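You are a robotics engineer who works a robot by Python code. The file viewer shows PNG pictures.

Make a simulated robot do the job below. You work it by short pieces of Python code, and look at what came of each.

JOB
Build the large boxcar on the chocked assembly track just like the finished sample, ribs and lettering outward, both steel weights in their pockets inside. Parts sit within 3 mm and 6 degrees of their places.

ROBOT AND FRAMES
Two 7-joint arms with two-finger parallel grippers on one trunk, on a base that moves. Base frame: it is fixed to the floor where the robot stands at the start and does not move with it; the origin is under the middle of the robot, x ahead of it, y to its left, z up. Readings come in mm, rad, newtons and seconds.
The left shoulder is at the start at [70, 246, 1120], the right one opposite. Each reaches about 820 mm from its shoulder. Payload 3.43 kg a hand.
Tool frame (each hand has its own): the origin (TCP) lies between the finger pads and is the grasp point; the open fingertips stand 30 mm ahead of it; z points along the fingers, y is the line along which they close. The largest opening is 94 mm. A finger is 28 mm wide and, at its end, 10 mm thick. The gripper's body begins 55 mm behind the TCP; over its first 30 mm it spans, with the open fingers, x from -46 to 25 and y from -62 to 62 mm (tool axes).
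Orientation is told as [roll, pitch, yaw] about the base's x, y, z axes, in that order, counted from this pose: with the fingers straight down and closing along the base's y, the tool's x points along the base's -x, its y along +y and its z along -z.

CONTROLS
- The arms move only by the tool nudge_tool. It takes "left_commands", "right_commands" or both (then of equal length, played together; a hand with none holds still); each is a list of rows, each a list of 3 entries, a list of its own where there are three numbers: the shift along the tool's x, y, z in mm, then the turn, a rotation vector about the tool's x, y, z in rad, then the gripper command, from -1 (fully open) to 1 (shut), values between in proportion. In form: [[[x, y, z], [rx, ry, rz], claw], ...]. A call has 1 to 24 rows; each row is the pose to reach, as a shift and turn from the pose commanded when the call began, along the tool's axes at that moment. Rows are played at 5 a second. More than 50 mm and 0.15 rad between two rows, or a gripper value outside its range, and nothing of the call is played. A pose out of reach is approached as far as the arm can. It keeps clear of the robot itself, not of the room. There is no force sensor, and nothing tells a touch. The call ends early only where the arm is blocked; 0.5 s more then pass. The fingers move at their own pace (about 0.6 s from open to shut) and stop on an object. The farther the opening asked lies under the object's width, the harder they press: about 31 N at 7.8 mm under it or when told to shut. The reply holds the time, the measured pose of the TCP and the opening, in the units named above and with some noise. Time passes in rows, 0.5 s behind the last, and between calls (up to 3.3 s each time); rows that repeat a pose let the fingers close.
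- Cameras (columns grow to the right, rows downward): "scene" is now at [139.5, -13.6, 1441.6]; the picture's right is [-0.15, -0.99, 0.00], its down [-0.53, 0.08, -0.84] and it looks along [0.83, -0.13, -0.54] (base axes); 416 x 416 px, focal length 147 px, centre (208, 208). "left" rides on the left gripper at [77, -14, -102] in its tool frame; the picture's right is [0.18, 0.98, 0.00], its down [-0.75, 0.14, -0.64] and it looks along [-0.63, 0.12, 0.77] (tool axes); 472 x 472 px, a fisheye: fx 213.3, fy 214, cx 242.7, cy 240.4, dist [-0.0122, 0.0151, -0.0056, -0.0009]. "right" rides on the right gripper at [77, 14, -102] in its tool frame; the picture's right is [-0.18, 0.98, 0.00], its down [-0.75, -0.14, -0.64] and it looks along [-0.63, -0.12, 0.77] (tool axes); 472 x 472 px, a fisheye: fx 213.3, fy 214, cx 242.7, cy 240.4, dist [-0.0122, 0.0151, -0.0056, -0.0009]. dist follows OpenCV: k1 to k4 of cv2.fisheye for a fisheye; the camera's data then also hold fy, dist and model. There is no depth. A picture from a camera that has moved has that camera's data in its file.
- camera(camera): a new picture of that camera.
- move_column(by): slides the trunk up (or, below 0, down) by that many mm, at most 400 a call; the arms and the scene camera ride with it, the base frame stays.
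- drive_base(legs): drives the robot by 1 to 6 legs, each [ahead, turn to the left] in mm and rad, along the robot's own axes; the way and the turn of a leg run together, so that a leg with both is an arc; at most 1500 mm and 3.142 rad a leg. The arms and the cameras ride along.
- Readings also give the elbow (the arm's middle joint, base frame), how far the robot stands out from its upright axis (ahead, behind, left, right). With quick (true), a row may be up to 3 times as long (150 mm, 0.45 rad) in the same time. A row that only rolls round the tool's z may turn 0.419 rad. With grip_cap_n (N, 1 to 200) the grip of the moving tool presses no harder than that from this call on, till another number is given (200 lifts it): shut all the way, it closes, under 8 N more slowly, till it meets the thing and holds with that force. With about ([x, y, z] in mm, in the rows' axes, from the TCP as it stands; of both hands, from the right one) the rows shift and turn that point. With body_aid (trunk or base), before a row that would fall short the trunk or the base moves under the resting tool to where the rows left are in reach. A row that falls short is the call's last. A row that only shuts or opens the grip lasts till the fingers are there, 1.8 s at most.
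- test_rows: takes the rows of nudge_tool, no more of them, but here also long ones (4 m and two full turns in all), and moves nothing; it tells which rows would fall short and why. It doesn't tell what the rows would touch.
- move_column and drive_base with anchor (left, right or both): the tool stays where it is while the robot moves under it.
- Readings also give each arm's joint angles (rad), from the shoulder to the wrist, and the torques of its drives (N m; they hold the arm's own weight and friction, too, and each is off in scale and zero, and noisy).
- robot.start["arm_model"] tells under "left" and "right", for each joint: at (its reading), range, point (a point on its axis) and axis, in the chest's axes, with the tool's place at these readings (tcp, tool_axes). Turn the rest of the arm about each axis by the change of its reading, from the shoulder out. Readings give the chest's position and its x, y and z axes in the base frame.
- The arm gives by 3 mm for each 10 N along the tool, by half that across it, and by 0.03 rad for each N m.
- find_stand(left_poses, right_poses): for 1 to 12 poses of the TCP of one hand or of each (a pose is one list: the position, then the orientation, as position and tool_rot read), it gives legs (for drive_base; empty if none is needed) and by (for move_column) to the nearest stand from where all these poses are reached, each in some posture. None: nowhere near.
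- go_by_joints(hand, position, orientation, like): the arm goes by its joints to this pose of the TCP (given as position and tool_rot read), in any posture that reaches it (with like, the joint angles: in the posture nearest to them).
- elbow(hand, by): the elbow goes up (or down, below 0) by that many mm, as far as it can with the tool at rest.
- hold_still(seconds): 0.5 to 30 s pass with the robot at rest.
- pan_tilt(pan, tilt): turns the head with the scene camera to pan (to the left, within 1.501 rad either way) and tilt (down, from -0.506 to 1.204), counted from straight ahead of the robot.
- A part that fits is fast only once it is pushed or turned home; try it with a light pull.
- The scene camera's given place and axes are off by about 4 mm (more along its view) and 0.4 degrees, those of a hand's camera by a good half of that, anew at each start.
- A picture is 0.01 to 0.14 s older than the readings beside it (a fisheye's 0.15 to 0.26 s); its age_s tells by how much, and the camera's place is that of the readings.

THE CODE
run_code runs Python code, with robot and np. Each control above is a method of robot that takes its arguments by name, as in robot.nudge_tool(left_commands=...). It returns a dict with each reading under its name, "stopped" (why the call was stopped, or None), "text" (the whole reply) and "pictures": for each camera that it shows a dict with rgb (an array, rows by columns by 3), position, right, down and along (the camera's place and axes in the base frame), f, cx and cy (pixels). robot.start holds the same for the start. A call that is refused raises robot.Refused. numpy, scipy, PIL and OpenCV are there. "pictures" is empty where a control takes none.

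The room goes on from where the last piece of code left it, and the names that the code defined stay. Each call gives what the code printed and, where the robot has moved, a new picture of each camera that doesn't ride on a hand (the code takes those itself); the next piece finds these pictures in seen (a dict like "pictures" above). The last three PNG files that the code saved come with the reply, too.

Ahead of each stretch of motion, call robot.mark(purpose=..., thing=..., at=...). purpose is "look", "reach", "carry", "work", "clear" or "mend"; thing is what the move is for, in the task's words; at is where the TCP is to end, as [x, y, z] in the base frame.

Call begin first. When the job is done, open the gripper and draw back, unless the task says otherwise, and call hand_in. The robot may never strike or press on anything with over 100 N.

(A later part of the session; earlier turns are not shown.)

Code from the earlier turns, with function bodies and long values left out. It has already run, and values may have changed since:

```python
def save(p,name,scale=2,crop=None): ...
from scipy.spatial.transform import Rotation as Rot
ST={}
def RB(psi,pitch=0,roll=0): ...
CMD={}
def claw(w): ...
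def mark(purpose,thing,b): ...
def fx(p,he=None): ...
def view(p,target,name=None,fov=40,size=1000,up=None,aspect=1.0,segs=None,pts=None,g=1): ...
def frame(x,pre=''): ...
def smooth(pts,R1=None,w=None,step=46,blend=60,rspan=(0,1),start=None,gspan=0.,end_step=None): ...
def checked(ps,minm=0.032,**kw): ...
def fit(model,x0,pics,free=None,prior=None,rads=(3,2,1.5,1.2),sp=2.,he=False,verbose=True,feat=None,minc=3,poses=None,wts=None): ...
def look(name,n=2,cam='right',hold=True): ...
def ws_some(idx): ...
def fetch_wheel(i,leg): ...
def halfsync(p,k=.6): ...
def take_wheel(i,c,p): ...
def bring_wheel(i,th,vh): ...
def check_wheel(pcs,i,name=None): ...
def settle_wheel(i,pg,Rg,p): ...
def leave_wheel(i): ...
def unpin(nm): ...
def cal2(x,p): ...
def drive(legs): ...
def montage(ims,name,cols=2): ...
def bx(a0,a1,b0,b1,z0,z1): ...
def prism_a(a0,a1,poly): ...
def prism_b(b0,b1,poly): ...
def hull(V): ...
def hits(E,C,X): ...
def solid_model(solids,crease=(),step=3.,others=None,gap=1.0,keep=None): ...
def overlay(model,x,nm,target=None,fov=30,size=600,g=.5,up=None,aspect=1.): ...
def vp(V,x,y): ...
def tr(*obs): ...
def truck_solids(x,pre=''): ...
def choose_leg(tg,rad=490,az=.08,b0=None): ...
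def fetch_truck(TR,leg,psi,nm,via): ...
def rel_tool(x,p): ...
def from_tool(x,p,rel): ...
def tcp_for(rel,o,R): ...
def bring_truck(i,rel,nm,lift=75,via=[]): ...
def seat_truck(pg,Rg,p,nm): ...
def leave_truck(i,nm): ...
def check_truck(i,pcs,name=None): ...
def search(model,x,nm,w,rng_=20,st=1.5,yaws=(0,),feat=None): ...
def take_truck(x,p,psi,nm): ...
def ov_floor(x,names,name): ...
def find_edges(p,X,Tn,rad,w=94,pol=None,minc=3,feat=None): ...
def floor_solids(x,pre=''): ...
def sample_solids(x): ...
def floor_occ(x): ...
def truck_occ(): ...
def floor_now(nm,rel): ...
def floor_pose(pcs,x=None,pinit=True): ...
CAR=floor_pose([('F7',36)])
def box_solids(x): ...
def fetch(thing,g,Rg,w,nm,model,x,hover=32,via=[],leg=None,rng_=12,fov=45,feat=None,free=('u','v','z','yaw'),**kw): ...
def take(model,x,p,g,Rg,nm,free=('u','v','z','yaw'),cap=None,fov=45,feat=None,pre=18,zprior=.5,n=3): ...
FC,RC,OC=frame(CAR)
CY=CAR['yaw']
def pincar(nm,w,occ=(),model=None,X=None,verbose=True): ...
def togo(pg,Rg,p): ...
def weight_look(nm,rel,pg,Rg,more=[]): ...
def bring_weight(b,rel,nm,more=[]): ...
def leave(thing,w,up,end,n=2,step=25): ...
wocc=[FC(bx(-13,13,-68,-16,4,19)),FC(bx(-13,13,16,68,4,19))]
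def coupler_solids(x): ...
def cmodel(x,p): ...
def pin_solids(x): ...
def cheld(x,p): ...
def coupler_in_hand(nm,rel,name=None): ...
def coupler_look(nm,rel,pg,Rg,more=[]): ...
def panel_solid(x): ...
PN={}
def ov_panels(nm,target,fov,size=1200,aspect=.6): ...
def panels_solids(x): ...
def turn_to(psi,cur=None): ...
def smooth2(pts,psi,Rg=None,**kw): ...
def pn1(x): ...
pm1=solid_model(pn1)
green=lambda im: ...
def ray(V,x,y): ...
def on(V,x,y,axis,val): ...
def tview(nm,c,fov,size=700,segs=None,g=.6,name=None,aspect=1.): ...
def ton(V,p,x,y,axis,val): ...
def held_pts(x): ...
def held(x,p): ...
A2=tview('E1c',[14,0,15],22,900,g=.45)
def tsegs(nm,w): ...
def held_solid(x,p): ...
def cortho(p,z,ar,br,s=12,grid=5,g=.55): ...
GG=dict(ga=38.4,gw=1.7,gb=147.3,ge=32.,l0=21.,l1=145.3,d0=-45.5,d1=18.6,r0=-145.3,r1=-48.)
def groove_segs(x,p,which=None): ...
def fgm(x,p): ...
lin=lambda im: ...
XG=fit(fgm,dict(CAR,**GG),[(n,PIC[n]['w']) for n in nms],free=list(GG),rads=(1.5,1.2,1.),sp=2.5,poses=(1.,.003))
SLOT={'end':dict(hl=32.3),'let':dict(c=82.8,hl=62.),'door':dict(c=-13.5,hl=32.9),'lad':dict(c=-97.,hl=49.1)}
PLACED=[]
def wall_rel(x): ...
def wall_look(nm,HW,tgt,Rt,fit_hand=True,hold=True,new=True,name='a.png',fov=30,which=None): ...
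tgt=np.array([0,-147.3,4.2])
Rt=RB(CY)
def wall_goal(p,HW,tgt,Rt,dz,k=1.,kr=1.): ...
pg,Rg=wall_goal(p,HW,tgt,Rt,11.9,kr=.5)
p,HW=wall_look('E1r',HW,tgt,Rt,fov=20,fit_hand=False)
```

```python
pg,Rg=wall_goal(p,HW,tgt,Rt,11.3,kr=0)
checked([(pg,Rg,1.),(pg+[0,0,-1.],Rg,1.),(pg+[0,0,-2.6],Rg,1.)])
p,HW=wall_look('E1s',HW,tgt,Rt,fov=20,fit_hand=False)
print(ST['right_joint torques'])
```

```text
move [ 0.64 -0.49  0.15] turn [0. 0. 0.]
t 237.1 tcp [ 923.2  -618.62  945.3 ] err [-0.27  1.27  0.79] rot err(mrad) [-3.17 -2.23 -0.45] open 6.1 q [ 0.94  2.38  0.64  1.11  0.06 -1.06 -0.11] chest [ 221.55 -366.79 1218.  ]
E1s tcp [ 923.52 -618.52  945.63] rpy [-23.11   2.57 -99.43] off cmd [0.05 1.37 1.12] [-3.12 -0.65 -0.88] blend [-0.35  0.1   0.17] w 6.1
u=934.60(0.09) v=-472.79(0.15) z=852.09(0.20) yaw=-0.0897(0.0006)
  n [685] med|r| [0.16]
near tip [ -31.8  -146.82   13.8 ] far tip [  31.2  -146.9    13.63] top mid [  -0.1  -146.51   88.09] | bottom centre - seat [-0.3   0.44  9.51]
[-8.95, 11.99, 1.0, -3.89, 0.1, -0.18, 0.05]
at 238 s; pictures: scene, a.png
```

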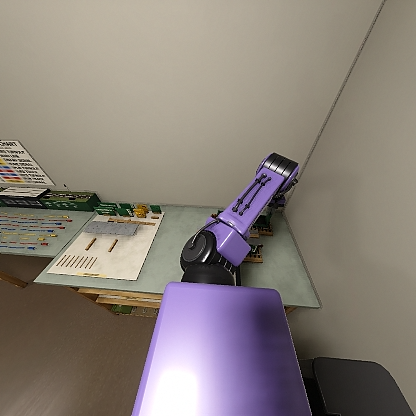

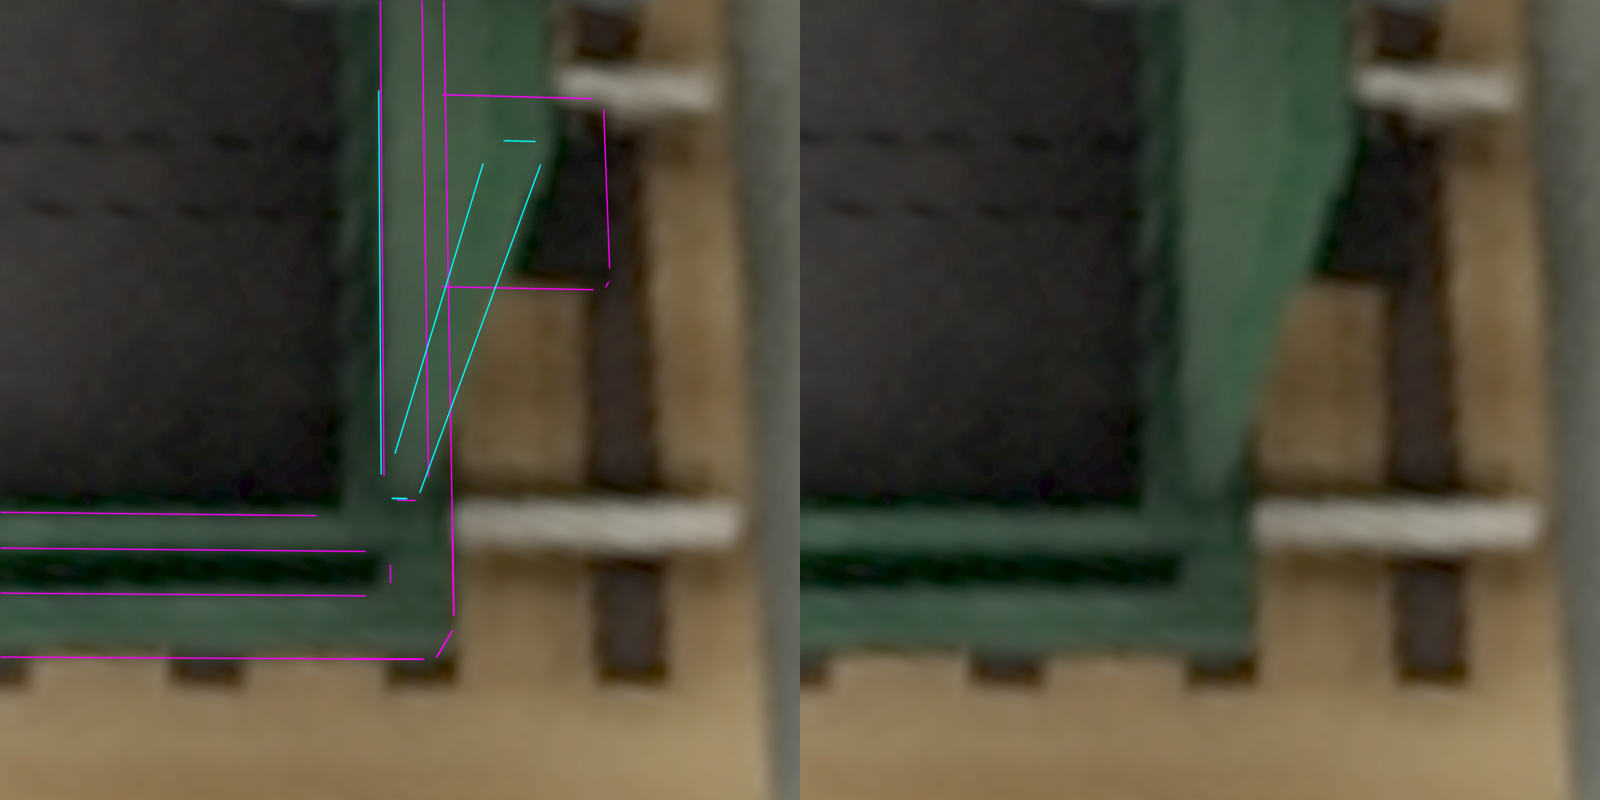

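```python
p0=CMD['p'].copy(); Rg=CMD['R']; eb=RC[:,1]; ea=RC[:,0]; ez=np.array([0,0,1.])
q1=p0-.7*eb+.2*ea
checked([(q1+1.5*ez,Rg,1.),(q1+.8*ez,Rg,1.),(q1-.6*ez,Rg,1.)])
p,HW=wall_look('E1t',HW,tgt,Rt,fov=20,fit_hand=False)
print(ST['right_joint torques'])
```

```text
t 238.4 tcp [ 924.49 -620.22  945.1 ] err [0.89 0.39 1.19] rot err(mrad) [ 1.01 -0.63 -2.46] open 5.9 q [ 0.95  2.38  0.63  1.1   0.06 -1.07 -0.11] chest [ 221.53 -366.7  1218.  ]
E1t tcp [ 925.04 -620.07  944.81] rpy [-21.04   2.66 -99.1 ] off cmd [1.43 0.54 0.9 ] [-1.06 -0.77 -0.56] blend [-0.51 -0.35  0.69] w 6.1
u=935.86(0.09) v=-472.89(0.14) z=851.75(0.19) yaw=-0.0896(0.0006)
  n [646] med|r| [0.13]
near tip [ -31.44 -148.09   13.31] far tip [  31.56 -148.15   13.14] top mid [   0.27 -147.92   87.6 ] | bottom centre - seat [ 0.06 -0.82  9.03]
[-9.44, 11.28, 0.89, -4.21, 0.03, -0.03, 0.06]
at 239 s; pictures: scene, a.png
```

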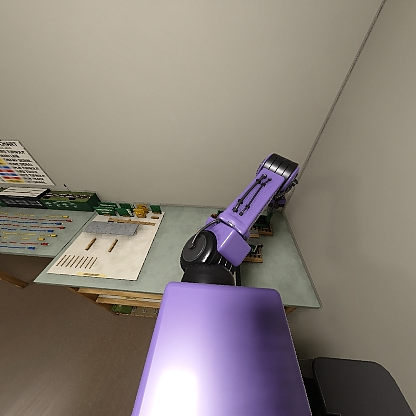

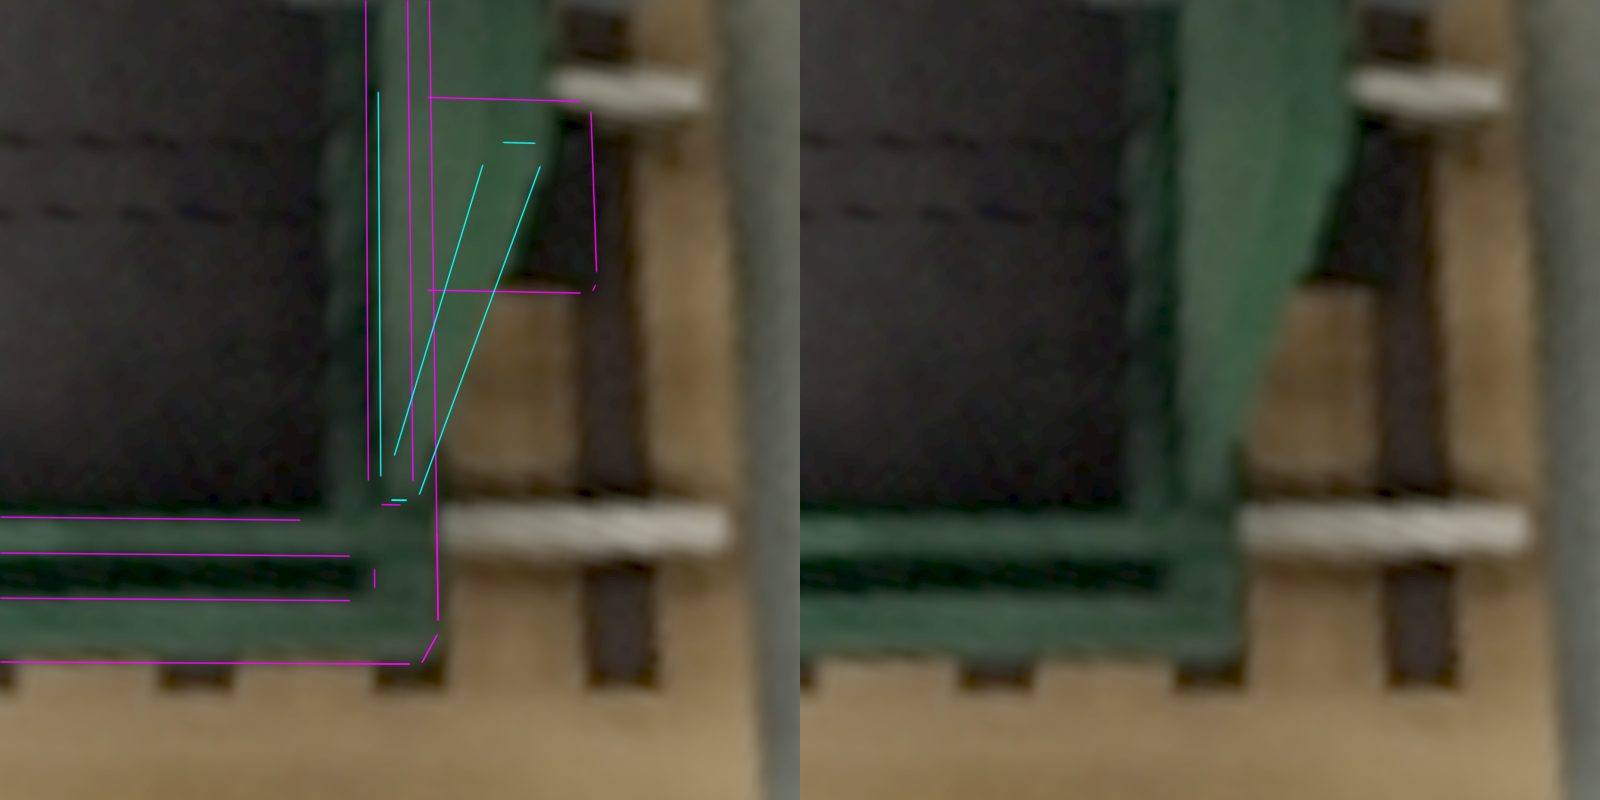

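```python
TQ={'E1s':[-8.95,11.99,1.0,-3.89,0.1,-0.18,0.05],'E1t':list(ST['right_joint torques'])}
q1=CMD['p']+.45*eb
checked([(q1-.3*ez,Rg,1.),(q1-1.8*ez,Rg,1.)])
p,HW=wall_look('E1u',HW,tgt,Rt,fov=20,fit_hand=False)
print(ST['right_joint torques'])
montage([tview(n,[31,0,45],20,600) for n in('E1r','E1t','E1u')],'b.png',cols=3)
```

```text
t 239.7 tcp [ 923.95 -620.62  942.7 ] err [ 0.31 -0.46  0.59] rot err(mrad) [-0.19 -2.52 -2.46] open 6.1 q [ 0.96  2.38  0.63  1.1   0.06 -1.06 -0.11] chest [ 221.74 -366.76 1218.  ]
E1u tcp [ 923.95 -620.52  942.77] rpy [-21.44   1.21 -99.58] off cmd [ 0.31 -0.36  0.65] [-1.59 -2.17 -1.04] blend [-0.1  -0.12  0.43] w 6.1
u=934.99(0.09) v=-473.26(0.14) z=852.34(0.19) yaw=-0.0910(0.0007)
  n [679] med|r| [0.17]
near tip [ -31.32 -148.25   10.64] far tip [  31.68 -148.25   10.56] top mid [   0.28 -148.02   84.98] | bottom centre - seat [ 0.18 -0.95  6.4 ]
[-9.6, 11.99, 0.58, -4.01, 0.03, -0.14, -0.02]
at 240 s; pictures: scene, a.png, b.png
```

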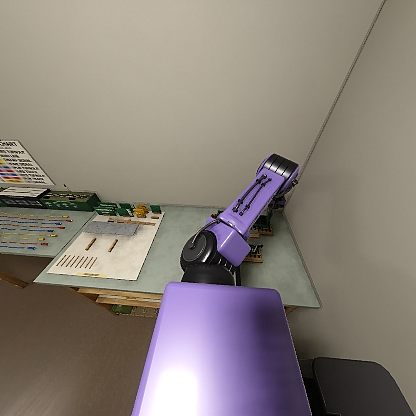

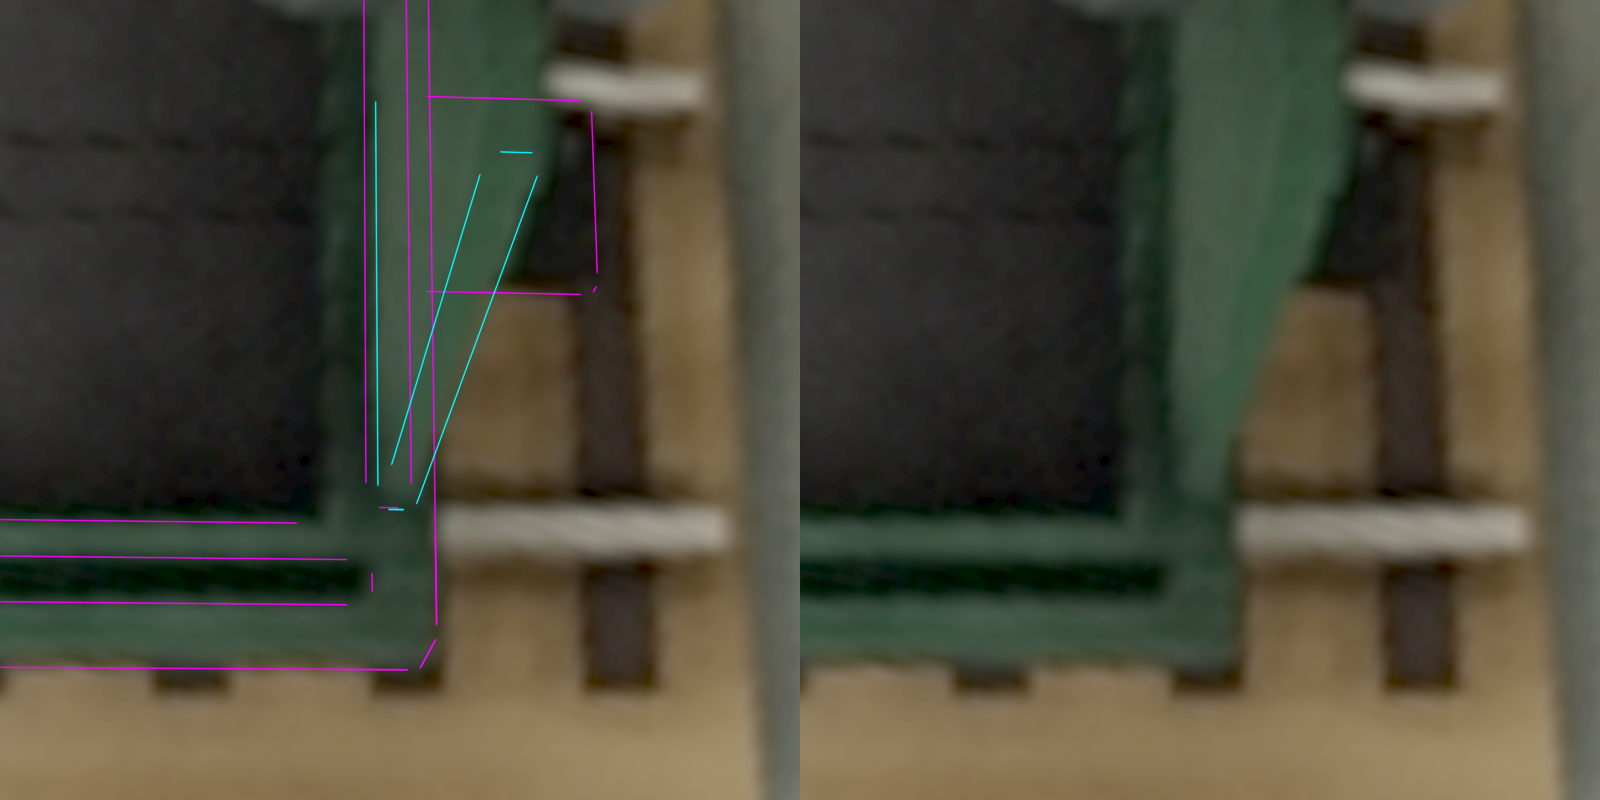

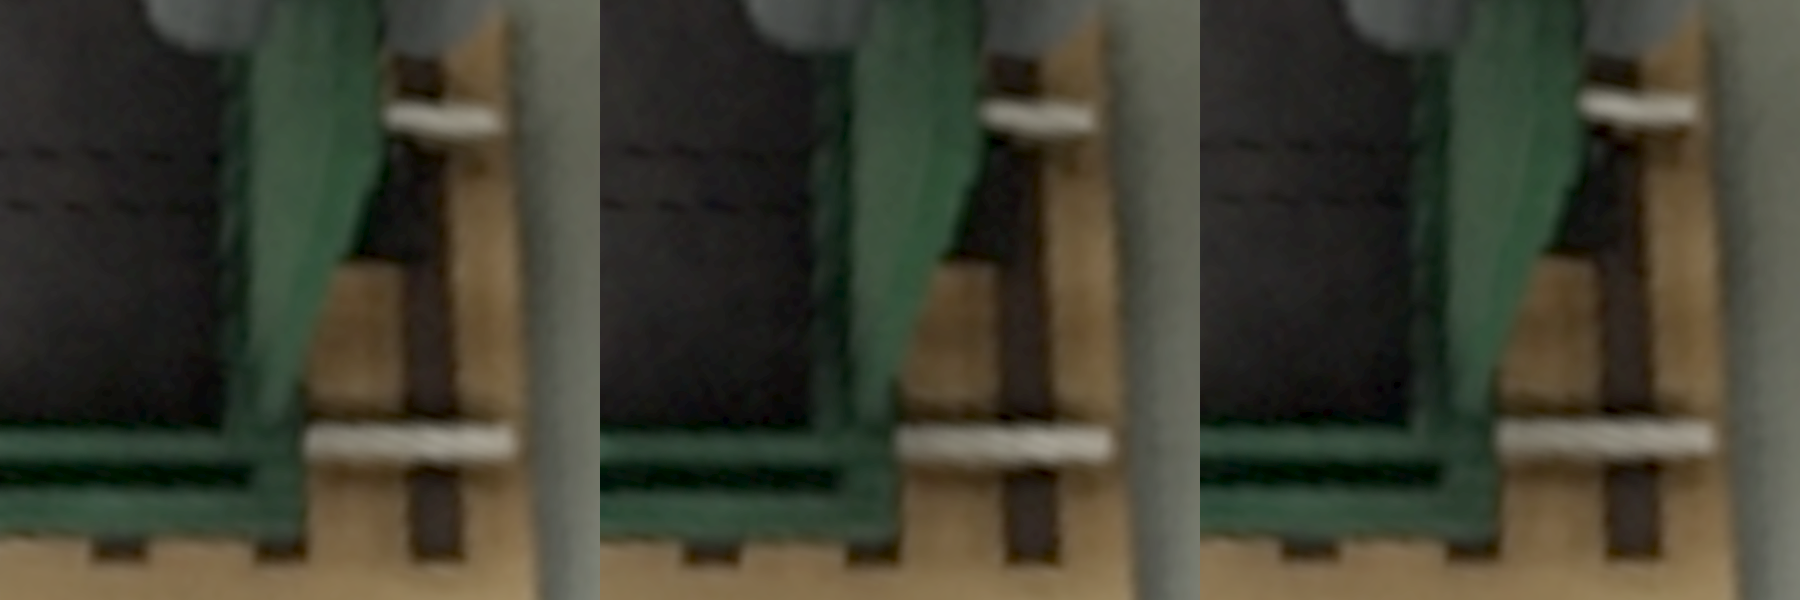

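```python
mark('work','end wall',CMD['p']-6.4*ez)
q1=CMD['p']+.4*eb
checked([(q1-3*ez,Rg,1.),(q1-5.8*ez,Rg,1.),(q1-7.8*ez,Rg,1.)])
p,HW=wall_look('E1v',HW,tgt,Rt,fov=20,fit_hand=False)
print(ST['right_joint torques'])
montage([tview(n,[31,0,35],24,600) for n in('E1u','E1v')],'b.png',cols=2)
```

```text
t 241.3 tcp [ 923.16 -620.15  934.6 ] err [-0.52 -0.39  0.29] rot err(mrad) [-0.19 -2.52 -2.46] open 5.9 q [ 0.98  2.37  0.61  1.09  0.06 -1.05 -0.11] chest [ 221.12 -366.67 1218.  ]
E1v tcp [ 923.19 -619.64  935.4 ] rpy [ -22.02    1.76 -100.63] off cmd [-0.49  0.12  1.09] [-2.12 -1.57 -2.08] blend [ 0.07 -0.49 -0.2 ] w 5.9
u=934.60(0.09) v=-473.14(0.14) z=851.57(0.18) yaw=-0.0940(0.0007)
  n [674] med|r| [0.17]
near tip [ -31.36 -147.64    4.06] far tip [  31.64 -147.52    3.94] top mid [   0.27 -147.31   78.38] | bottom centre - seat [ 0.14 -0.28 -0.2 ]
[-8.47, 10.12, 1.02, -4.1, 0.08, -0.07, 0.0]
at 242 s; pictures: scene, a.png, b.png
```

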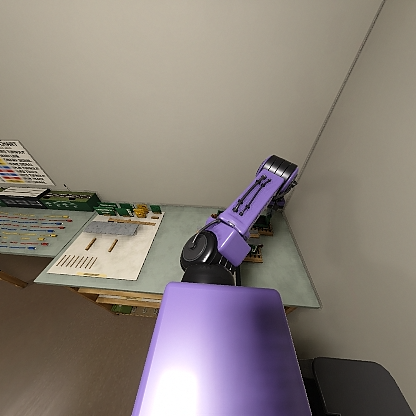

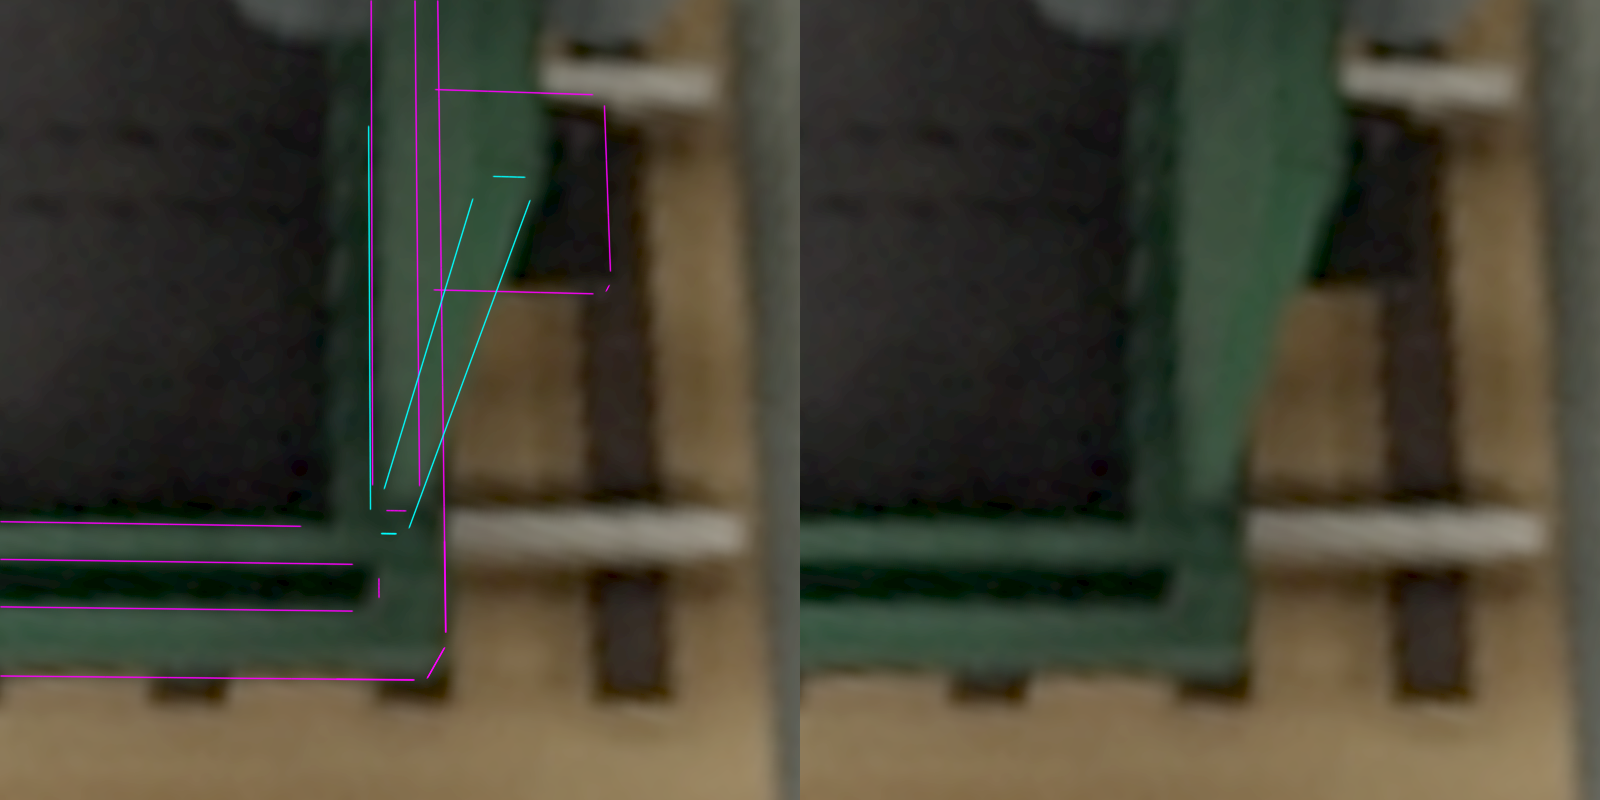

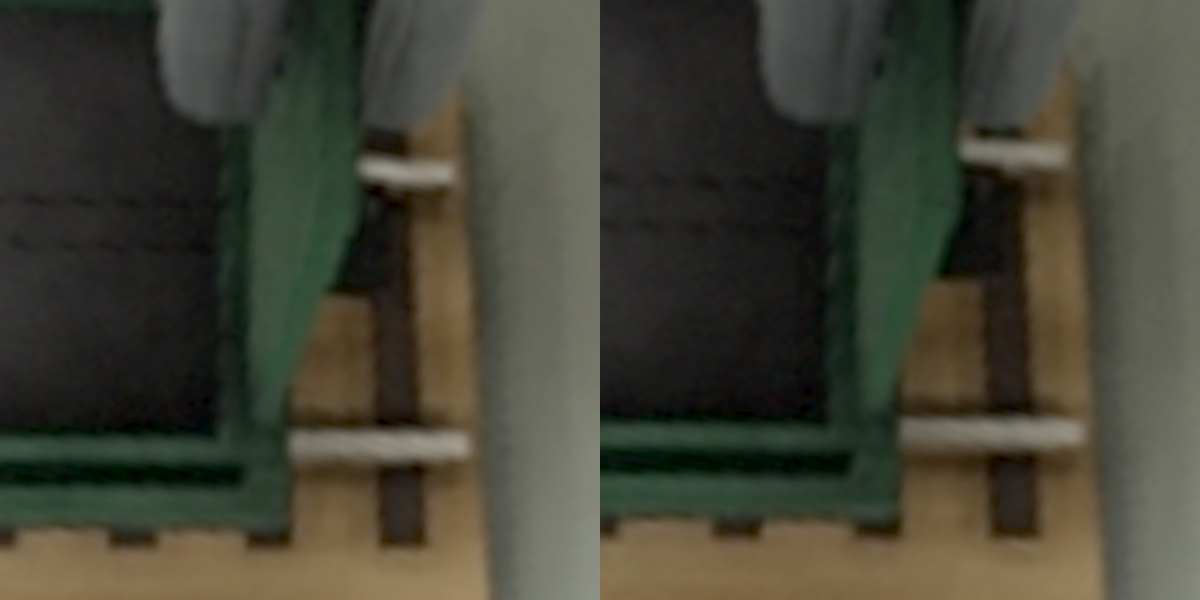

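```python
q1=CMD['p'].copy()
checked([(q1-1.2*ez,Rg,1.)])
p,HW=wall_look('E1w',HW,tgt,Rt,fov=20,fit_hand=False)
print(ST['right_joint torques'])
```

```text
t 242.2 tcp [ 923.16 -620.15  934.6 ] err [-0.52 -0.39  1.49] rot err(mrad) [-0.19 -2.52 -2.46] open 5.9 q [ 0.98  2.37  0.61  1.09  0.06 -1.05 -0.11] chest [ 222.22 -367.18 1218.9 ]
E1w tcp [ 923.11 -619.64  935.36] rpy [ -22.24    0.14 -100.74] off cmd [-0.57  0.12  2.25] [-2.5  -3.16 -2.2 ] blend [ 0.05 -0.51 -0.16] w 5.9
u=934.62(0.09) v=-473.16(0.14) z=851.63(0.18) yaw=-0.0939(0.0006)
  n [673] med|r| [0.17]
near tip [ -31.34 -147.63    3.91] far tip [  31.66 -147.53    3.9 ] top mid [   0.17 -147.29   78.28] | bottom centre - seat [ 0.16 -0.28 -0.3 ]
[-8.25, 9.81, 0.67, -3.23, 0.06, -0.1, 0.02]
at 243 s; pictures: scene, a.png
```

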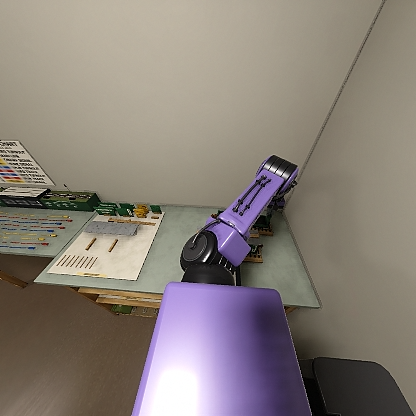

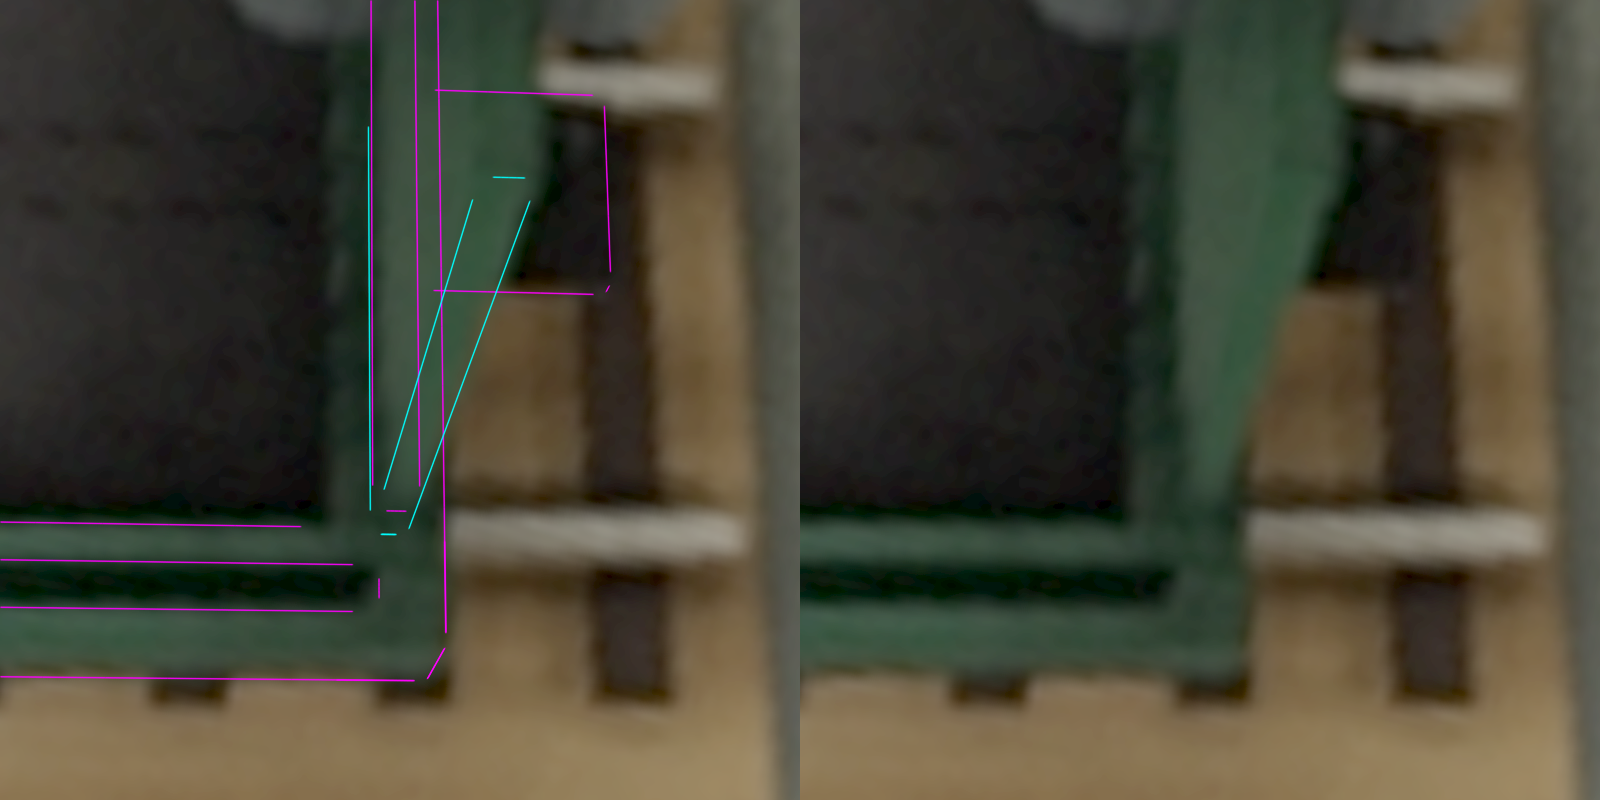

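```python
def release(thing,w=22,up=48,relief=1.2):
    p0=CMD['p']+[0,0,relief]; mark('clear',thing,p0+[0,0,up]); st=(p0,CMD['R'],claw(w))
    checked([(p0,CMD['R'],1.)]*(relief>0)+[st]*2+smooth([p0+[0,0,up]],step=20,start=st))
def wall_x(kind,s):
    "nominal pose of a seated wall; s=-1: near side or -b end"
    if kind=='end': o=FC([0,s*CAR['gb'],3.9]); yaw=CY-s*np.pi/2
    else: o=FC([s*CAR['ga'],-s*SLOT[kind]['c'],3.9]); yaw=CY+(0 if s<0 else np.pi)
    return dict(u=o[0],v=o[1],z=o[2],yaw=yaw,rx=0.,ry=0.,ha=1.5,hb=SLOT[kind]['hl']-.7,h=74.4)
def wall_occ(kind,s):
    x=wall_x(kind,s); F=frame(x)[0]; return F(np.array([[a,b,z] for b in(-x['hb']-1,x['hb']+1) for a,z in((-3,11),(2.5,11),(-7,76),(6,76))]))
release('end wall')
PLACED.append(wall_occ('end',-1))
p=look('E1d',hold=False); p=pincar('E1d',p['w'],wocc+PLACED,model=fgm)
x=fit(pm1,wall_x('end',-1),[('E1d',p['w'])],free=['v','ry'],rads=(3,2,1.2),sp=1.5)
montage([overlay(pm1,x,'E1d',target=FC([0,-147,45]),fov=40,size=750,up=-p['Rt'][:,0],g=.5),view(p,FC([0,-147,45]),None,40,750,up=-p['Rt'][:,0],g=.5)],'a.png')
print(wall_x('end',-1))
```

```text
t 244.6 tcp [ 922.02 -621.16  981.9 ] err [-1.67 -1.4  -0.41] rot err(mrad) [-3.37 -4.21 -1.46] open 22.1 q [ 0.82  2.4   0.68  1.14  0.15 -1.12 -0.13] chest [ 221.18 -366.45 1218.5 ]
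E1d tcp [ 922.17 -620.61  982.23] rpy [-23.53  -0.15 -99.99] off cmd [-1.51 -0.85 -0.08] [-3.82 -3.31 -1.44] blend [-0.16 -0.55  0.27] w 22.1
u=933.77(0.09) v=-473.48(0.16) z=854.35(0.23) yaw=-0.0933(0.0006)
  n [776] med|r| [0.16]
v=-620.18(0.17) ry=0.0342(0.0032)
  n [127] med|r| [0.24]
{'u': np.float64(921.939327965436), 'v': np.float64(-619.3746305734602), 'z': np.float64(855.5642621072828), 'yaw': np.float64(1.4795331646825753), 'rx': 0.0, 'ry': 0.0, 'ha': 1.5, 'hb': 31.599999999999998, 'h': 74.4}
at 245 s; pictures: scene, a.png
```

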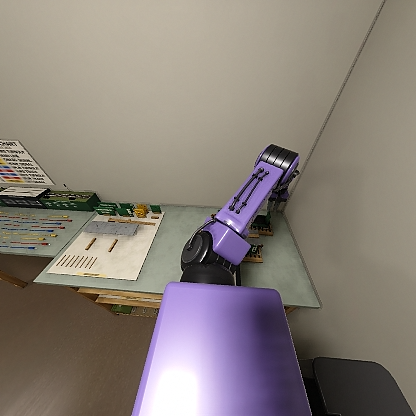

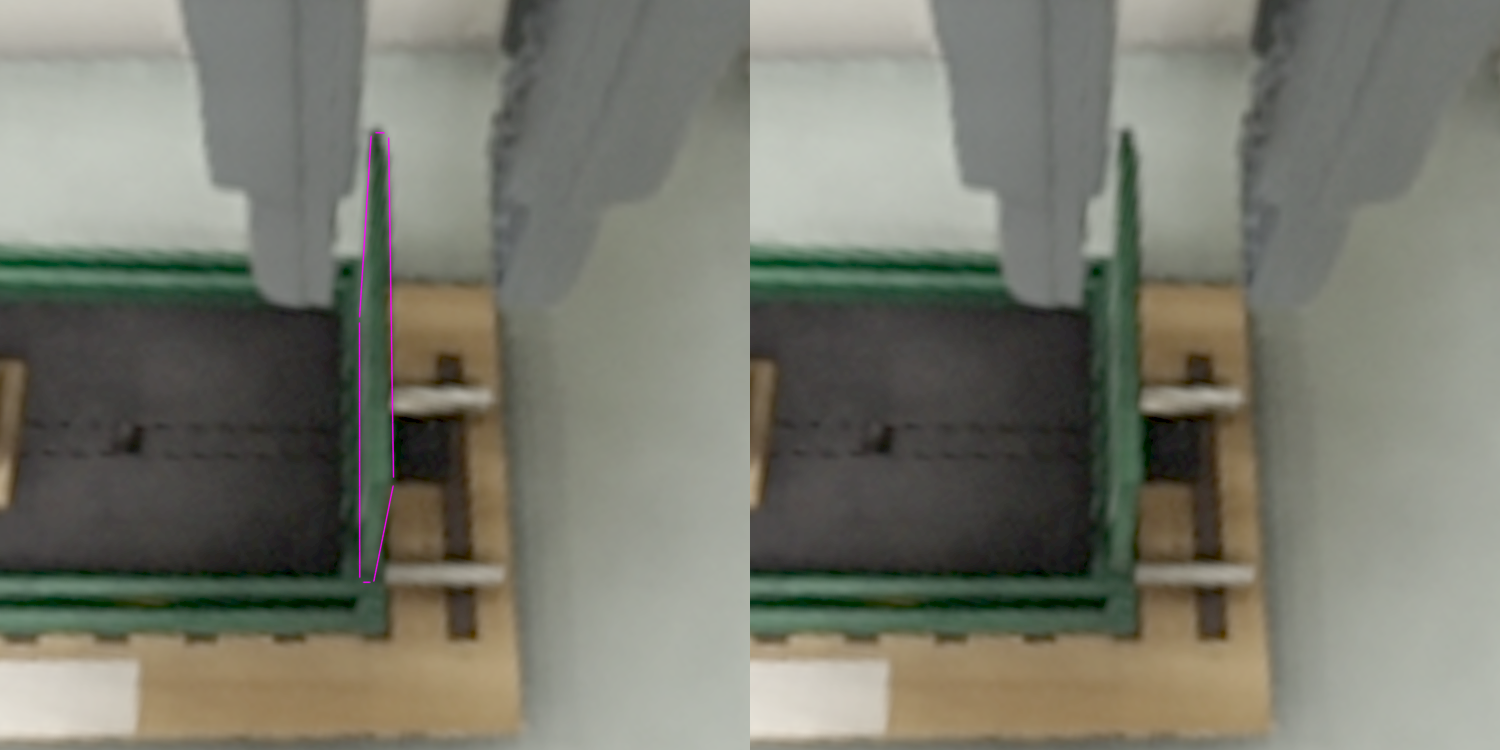

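```python
for k in PN:
    if k not in('endf',): PN[k]['v']-=3.5
for k in PN:
    PN[k]['hb']=SLOT[{'end':'end','doo':'door','lad':'lad','let':'let'}[k[:3]]]['hl']-.7; PN[k]['h']=74.4; PN[k].update(rx=0.,ry=-.03)
def fetch_panel(key,psi,thing,nm,leg=None,rad=490,az=.08,via=[]):
    x=dict(PN[key]); g=np.array([x['u']-1.5,x['v'],892.]); mark('reach',thing,g)
    if leg!=0: drive([leg or choose_leg(g,rad,az)])
    checked(smooth2(via+[g+[0,0,44]],psi+x['yaw'],w=22,rspan=(0,.9),end_step=15,blend=40))
    p=look(nm); return x,p
def panel_fit(x,nm,name='a.png',fov=46):
    p=fx(nm); x=search(pm1,x,nm,22,5,st=1.,feat=None)
    x=fit(pm1,x,[(nm,22)],free=['u','v','yaw','ry'],prior={'yaw':.01},rads=(2.5,1.5,1.2),sp=1.5)
    c=[x['u'],x['v'],850]+p['Rt'][:,0]*10
    montage([overlay(pm1,x,nm,target=c,fov=fov,size=800,up=-p['Rt'][:,0],g=.5),view(p,c,None,fov,800,up=-p['Rt'][:,0],g=.5)],name); return x
x,p=fetch_panel('ladf',-np.pi/2,'ladder panel','L1a')
x=panel_fit(x,'L1a'); save(p,'b.png')
```

```text
leg [520.0, 0.025] radius 499 az 0.08
base [217.404, 146.674, 1.59] planned [216.13, 153.511, 1.593] legs [[520.0, 0.025]] tcp [925.26 -91.79 982.  ]
t 251.2 tcp [957.76 279.14 934.2 ] err [ 1.03 -2.96 -1.8 ] rot err(mrad) [-6.03 -1.91 -7.2 ] open 22.1 q [-0.33  2.2   1.79  1.45  0.43 -0.84  1.8 ] chest [ 218.24  144.79 1219.7 ]
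L1a tcp [957.85 279.83 934.07] rpy [    3.45    -1.2  -1588.58] off cmd [ 1.13 -2.26 -1.93] [-1.25 -3.43 -5.78] blend [-0.13 -0.49  0.63] w 22.1
search [539.97  -5.    -1.     0.  ]
u=952.65(0.21) v=280.52(0.27) yaw=-0.0146(0.0025) ry=-0.0255(0.0032)
  n [162] med|r| [0.24]
at 252 s; pictures: scene, a.png, b.png
```

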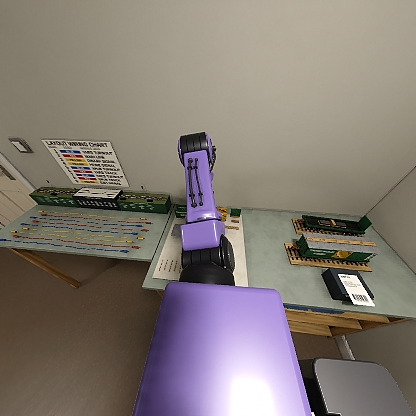

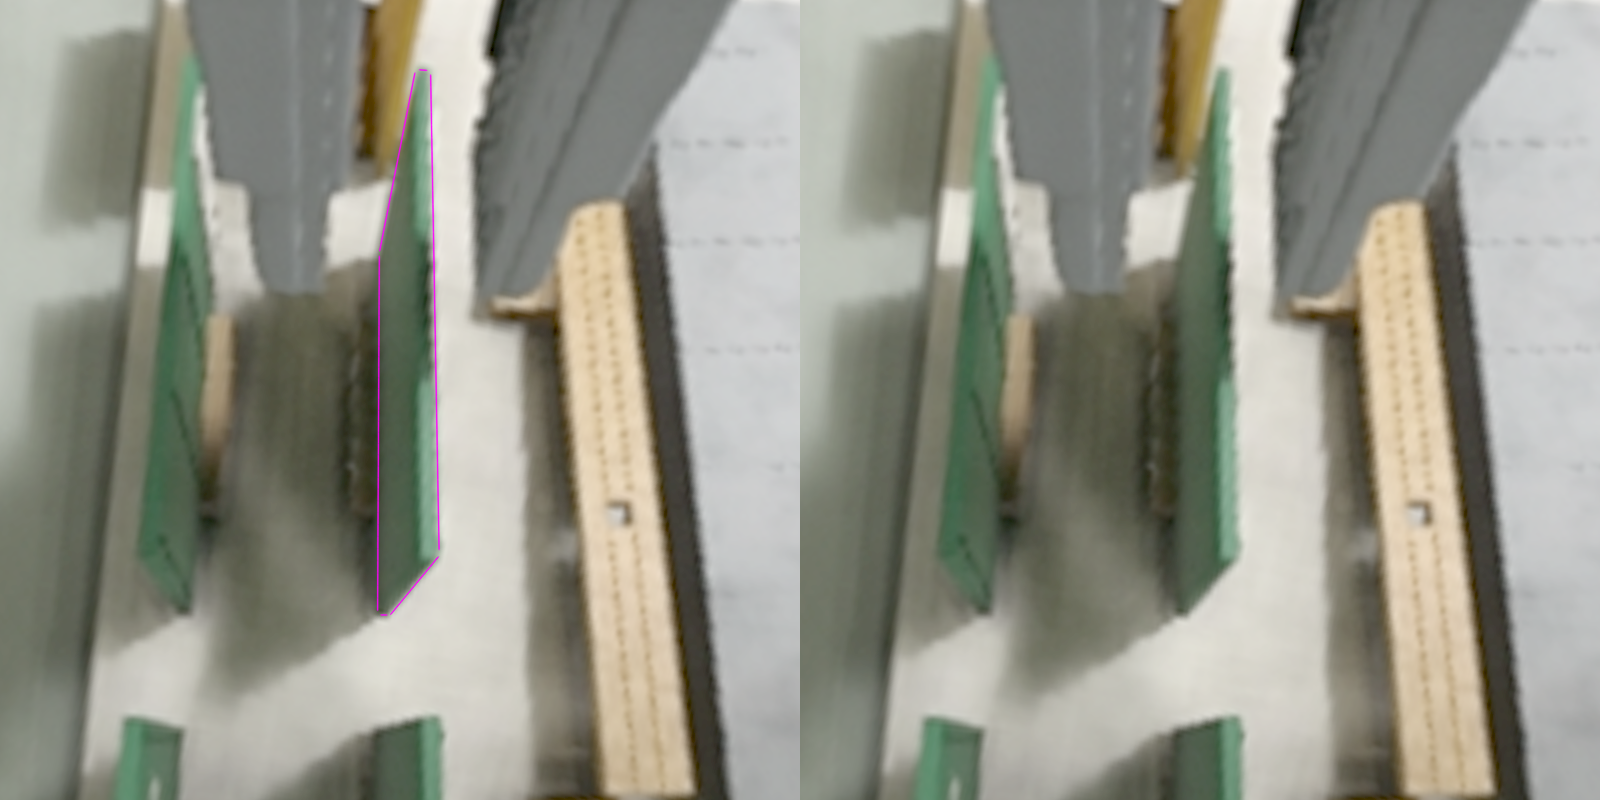

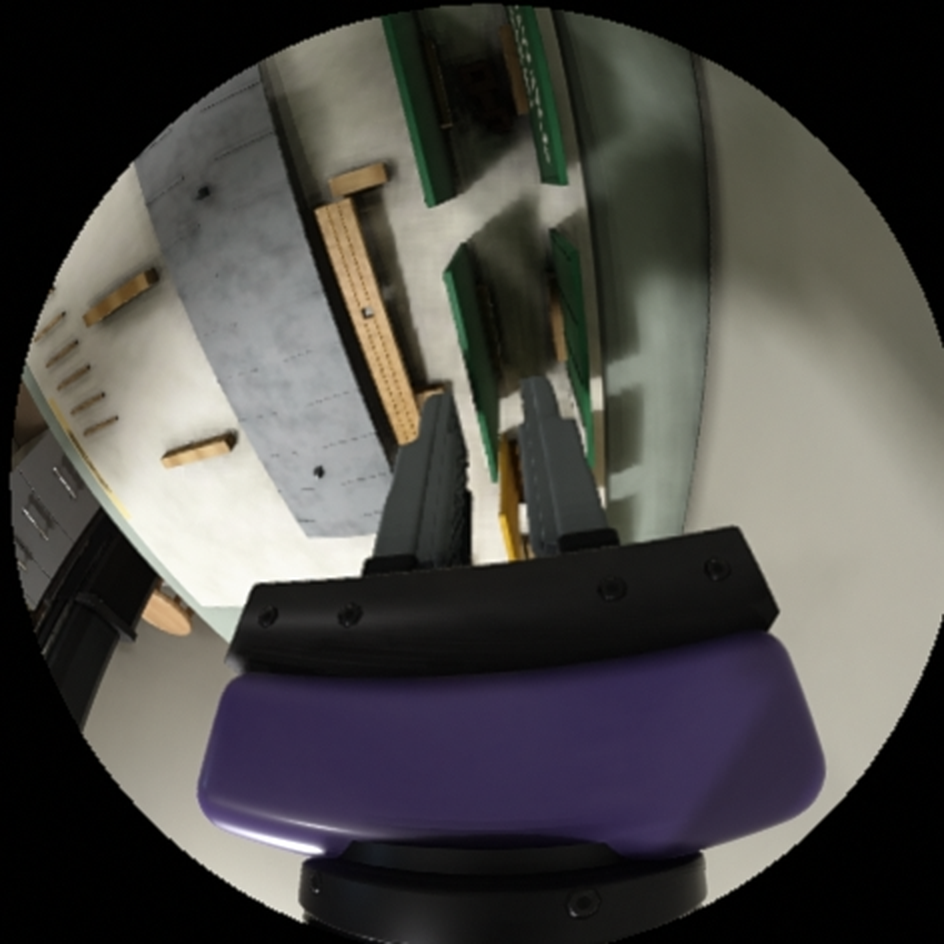

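```python
p=fx('L1a')
montage([view(p,[975,425,808],None,40,900,up=[0,1,0],g=.35),view(p,[860,420,815],None,60,900,up=[0,1,0],g=.45)],'a.png')
```

```text
at 252 s; pictures: a.png
```

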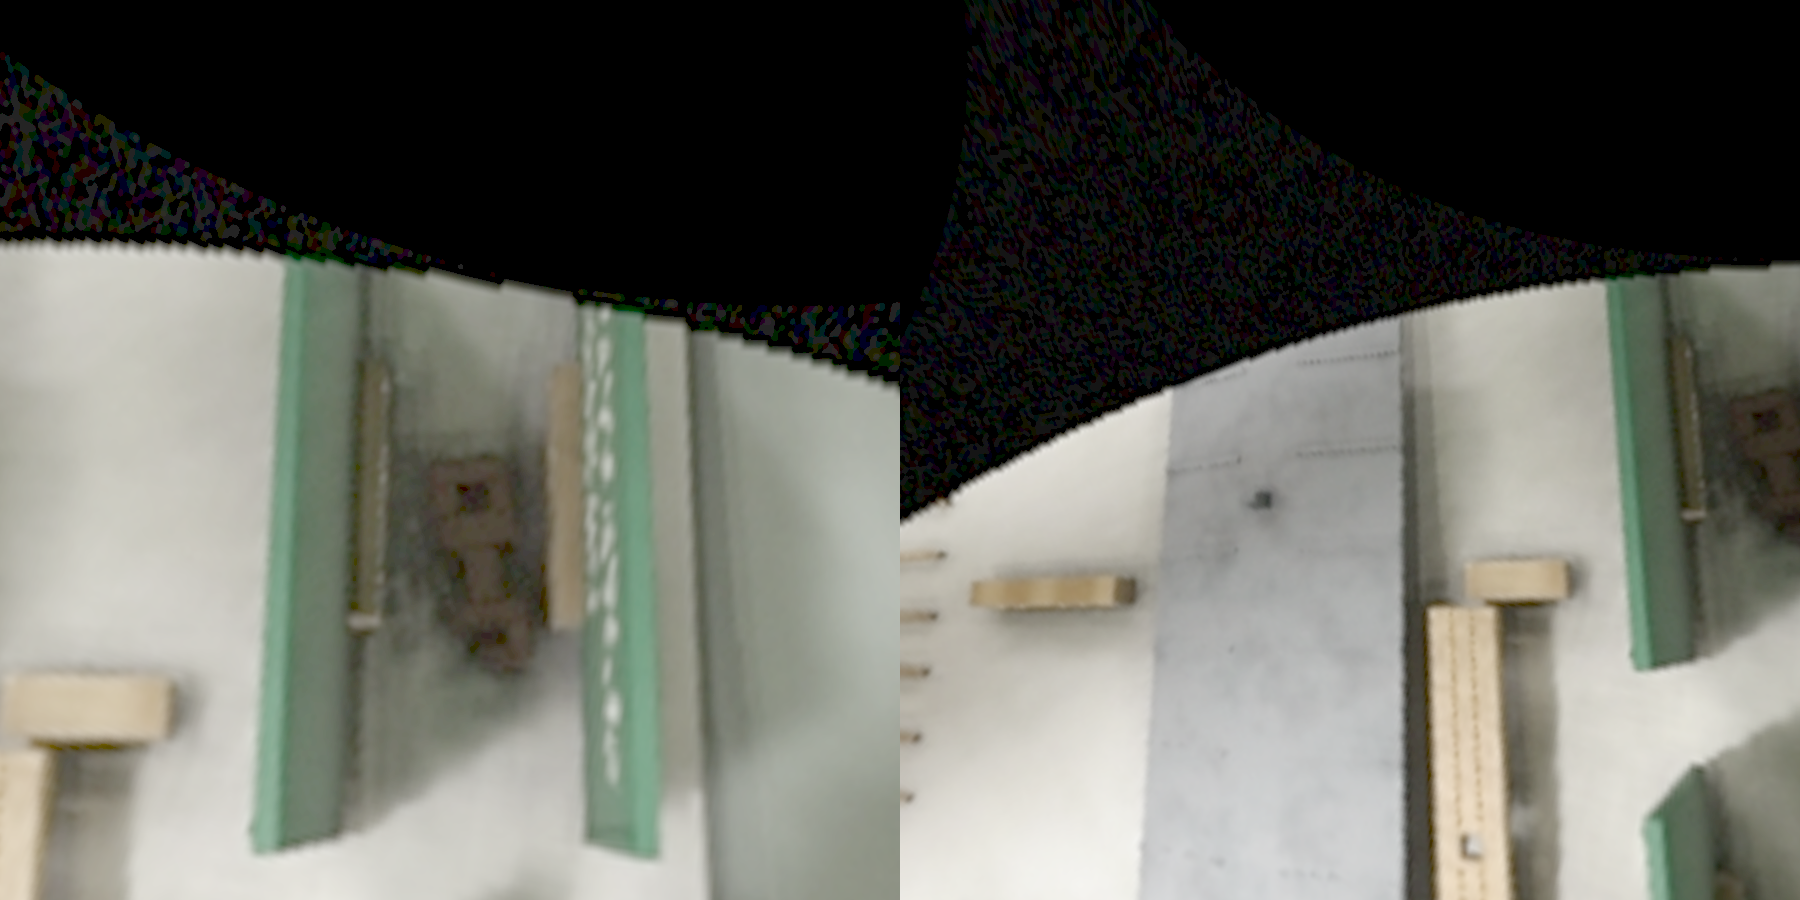

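```python
print(ton(A2,fx('E1c'),510,345,0,14),ton(A2,fx('E1c'),510,345,0,17))
def look2(nm):
    robot.camera(camera='right'); return look(nm,hold=False)
def take_panel(x,p,psi,nm,z=892.5,du=-.35):
    g=np.array([x['u']+du,x['v'],z]); Rg=RB(psi+x['yaw']); halfsync(p,.8)
    checked(smooth([g+[0,0,24],g],Rg,step=15,end_step=8,rspan=(0,.4),blend=6)+[(g,Rg,1.)]*3)
    p=look2(nm); print('z0',p['pt'][2]-806.8)
    HW=dict(x0=x['hb']+(p['Rt'].T@(np.array([x['u'],x['v'],806.8])-p['pt']))[0],y0=0.,z0=p['pt'][2]-806.8,hrx=0.,hry=0.,hyaw=0.,ha=1.5,h=74.4,hb=x['hb'],vis=x['hb']+5)
    d=p['Rt'].T@[0,0,-1.]; HW['hry']=float(d[0]); print(HW)
    tview(nm,[HW['x0']-8,0,50],30,900,segs=[s[:2] for s in held(HW,p)],name='a.png'); return HW,p
HW,p=take_panel(x,p,-np.pi/2,'L1g')
```

```text
[14.   -4.63  1.17] [17.   -4.02 -3.61]
t 253.8 tcp [951.68 280.83 892.7 ] err [-0.62  0.3   0.2 ] rot err(mrad) [-4.09 -5.94  0.4 ] open 2.0 q [-0.36  2.11  1.85  1.44  0.38 -0.75  1.79] chest [ 218.6   145.05 1219.7 ]
L1g tcp [952.47 281.32 893.54] rpy [    7.71    -3.84 -1585.54] off cmd [0.17 0.8  1.04] [-3.95 -7.66 -0.14] blend [-0.79 -0.49 -0.24] w 2.0
z0 86.74483956902077
{'x0': np.float64(47.938189754926306), 'y0': 0.0, 'z0': np.float64(86.74483956902077), 'hrx': 0.0, 'hry': 0.0038368546588962433, 'hyaw': 0.0, 'ha': 1.5, 'h': 74.4, 'hb': 48.4, 'vis': 53.4}
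at 254 s; pictures: scene, a.png
```

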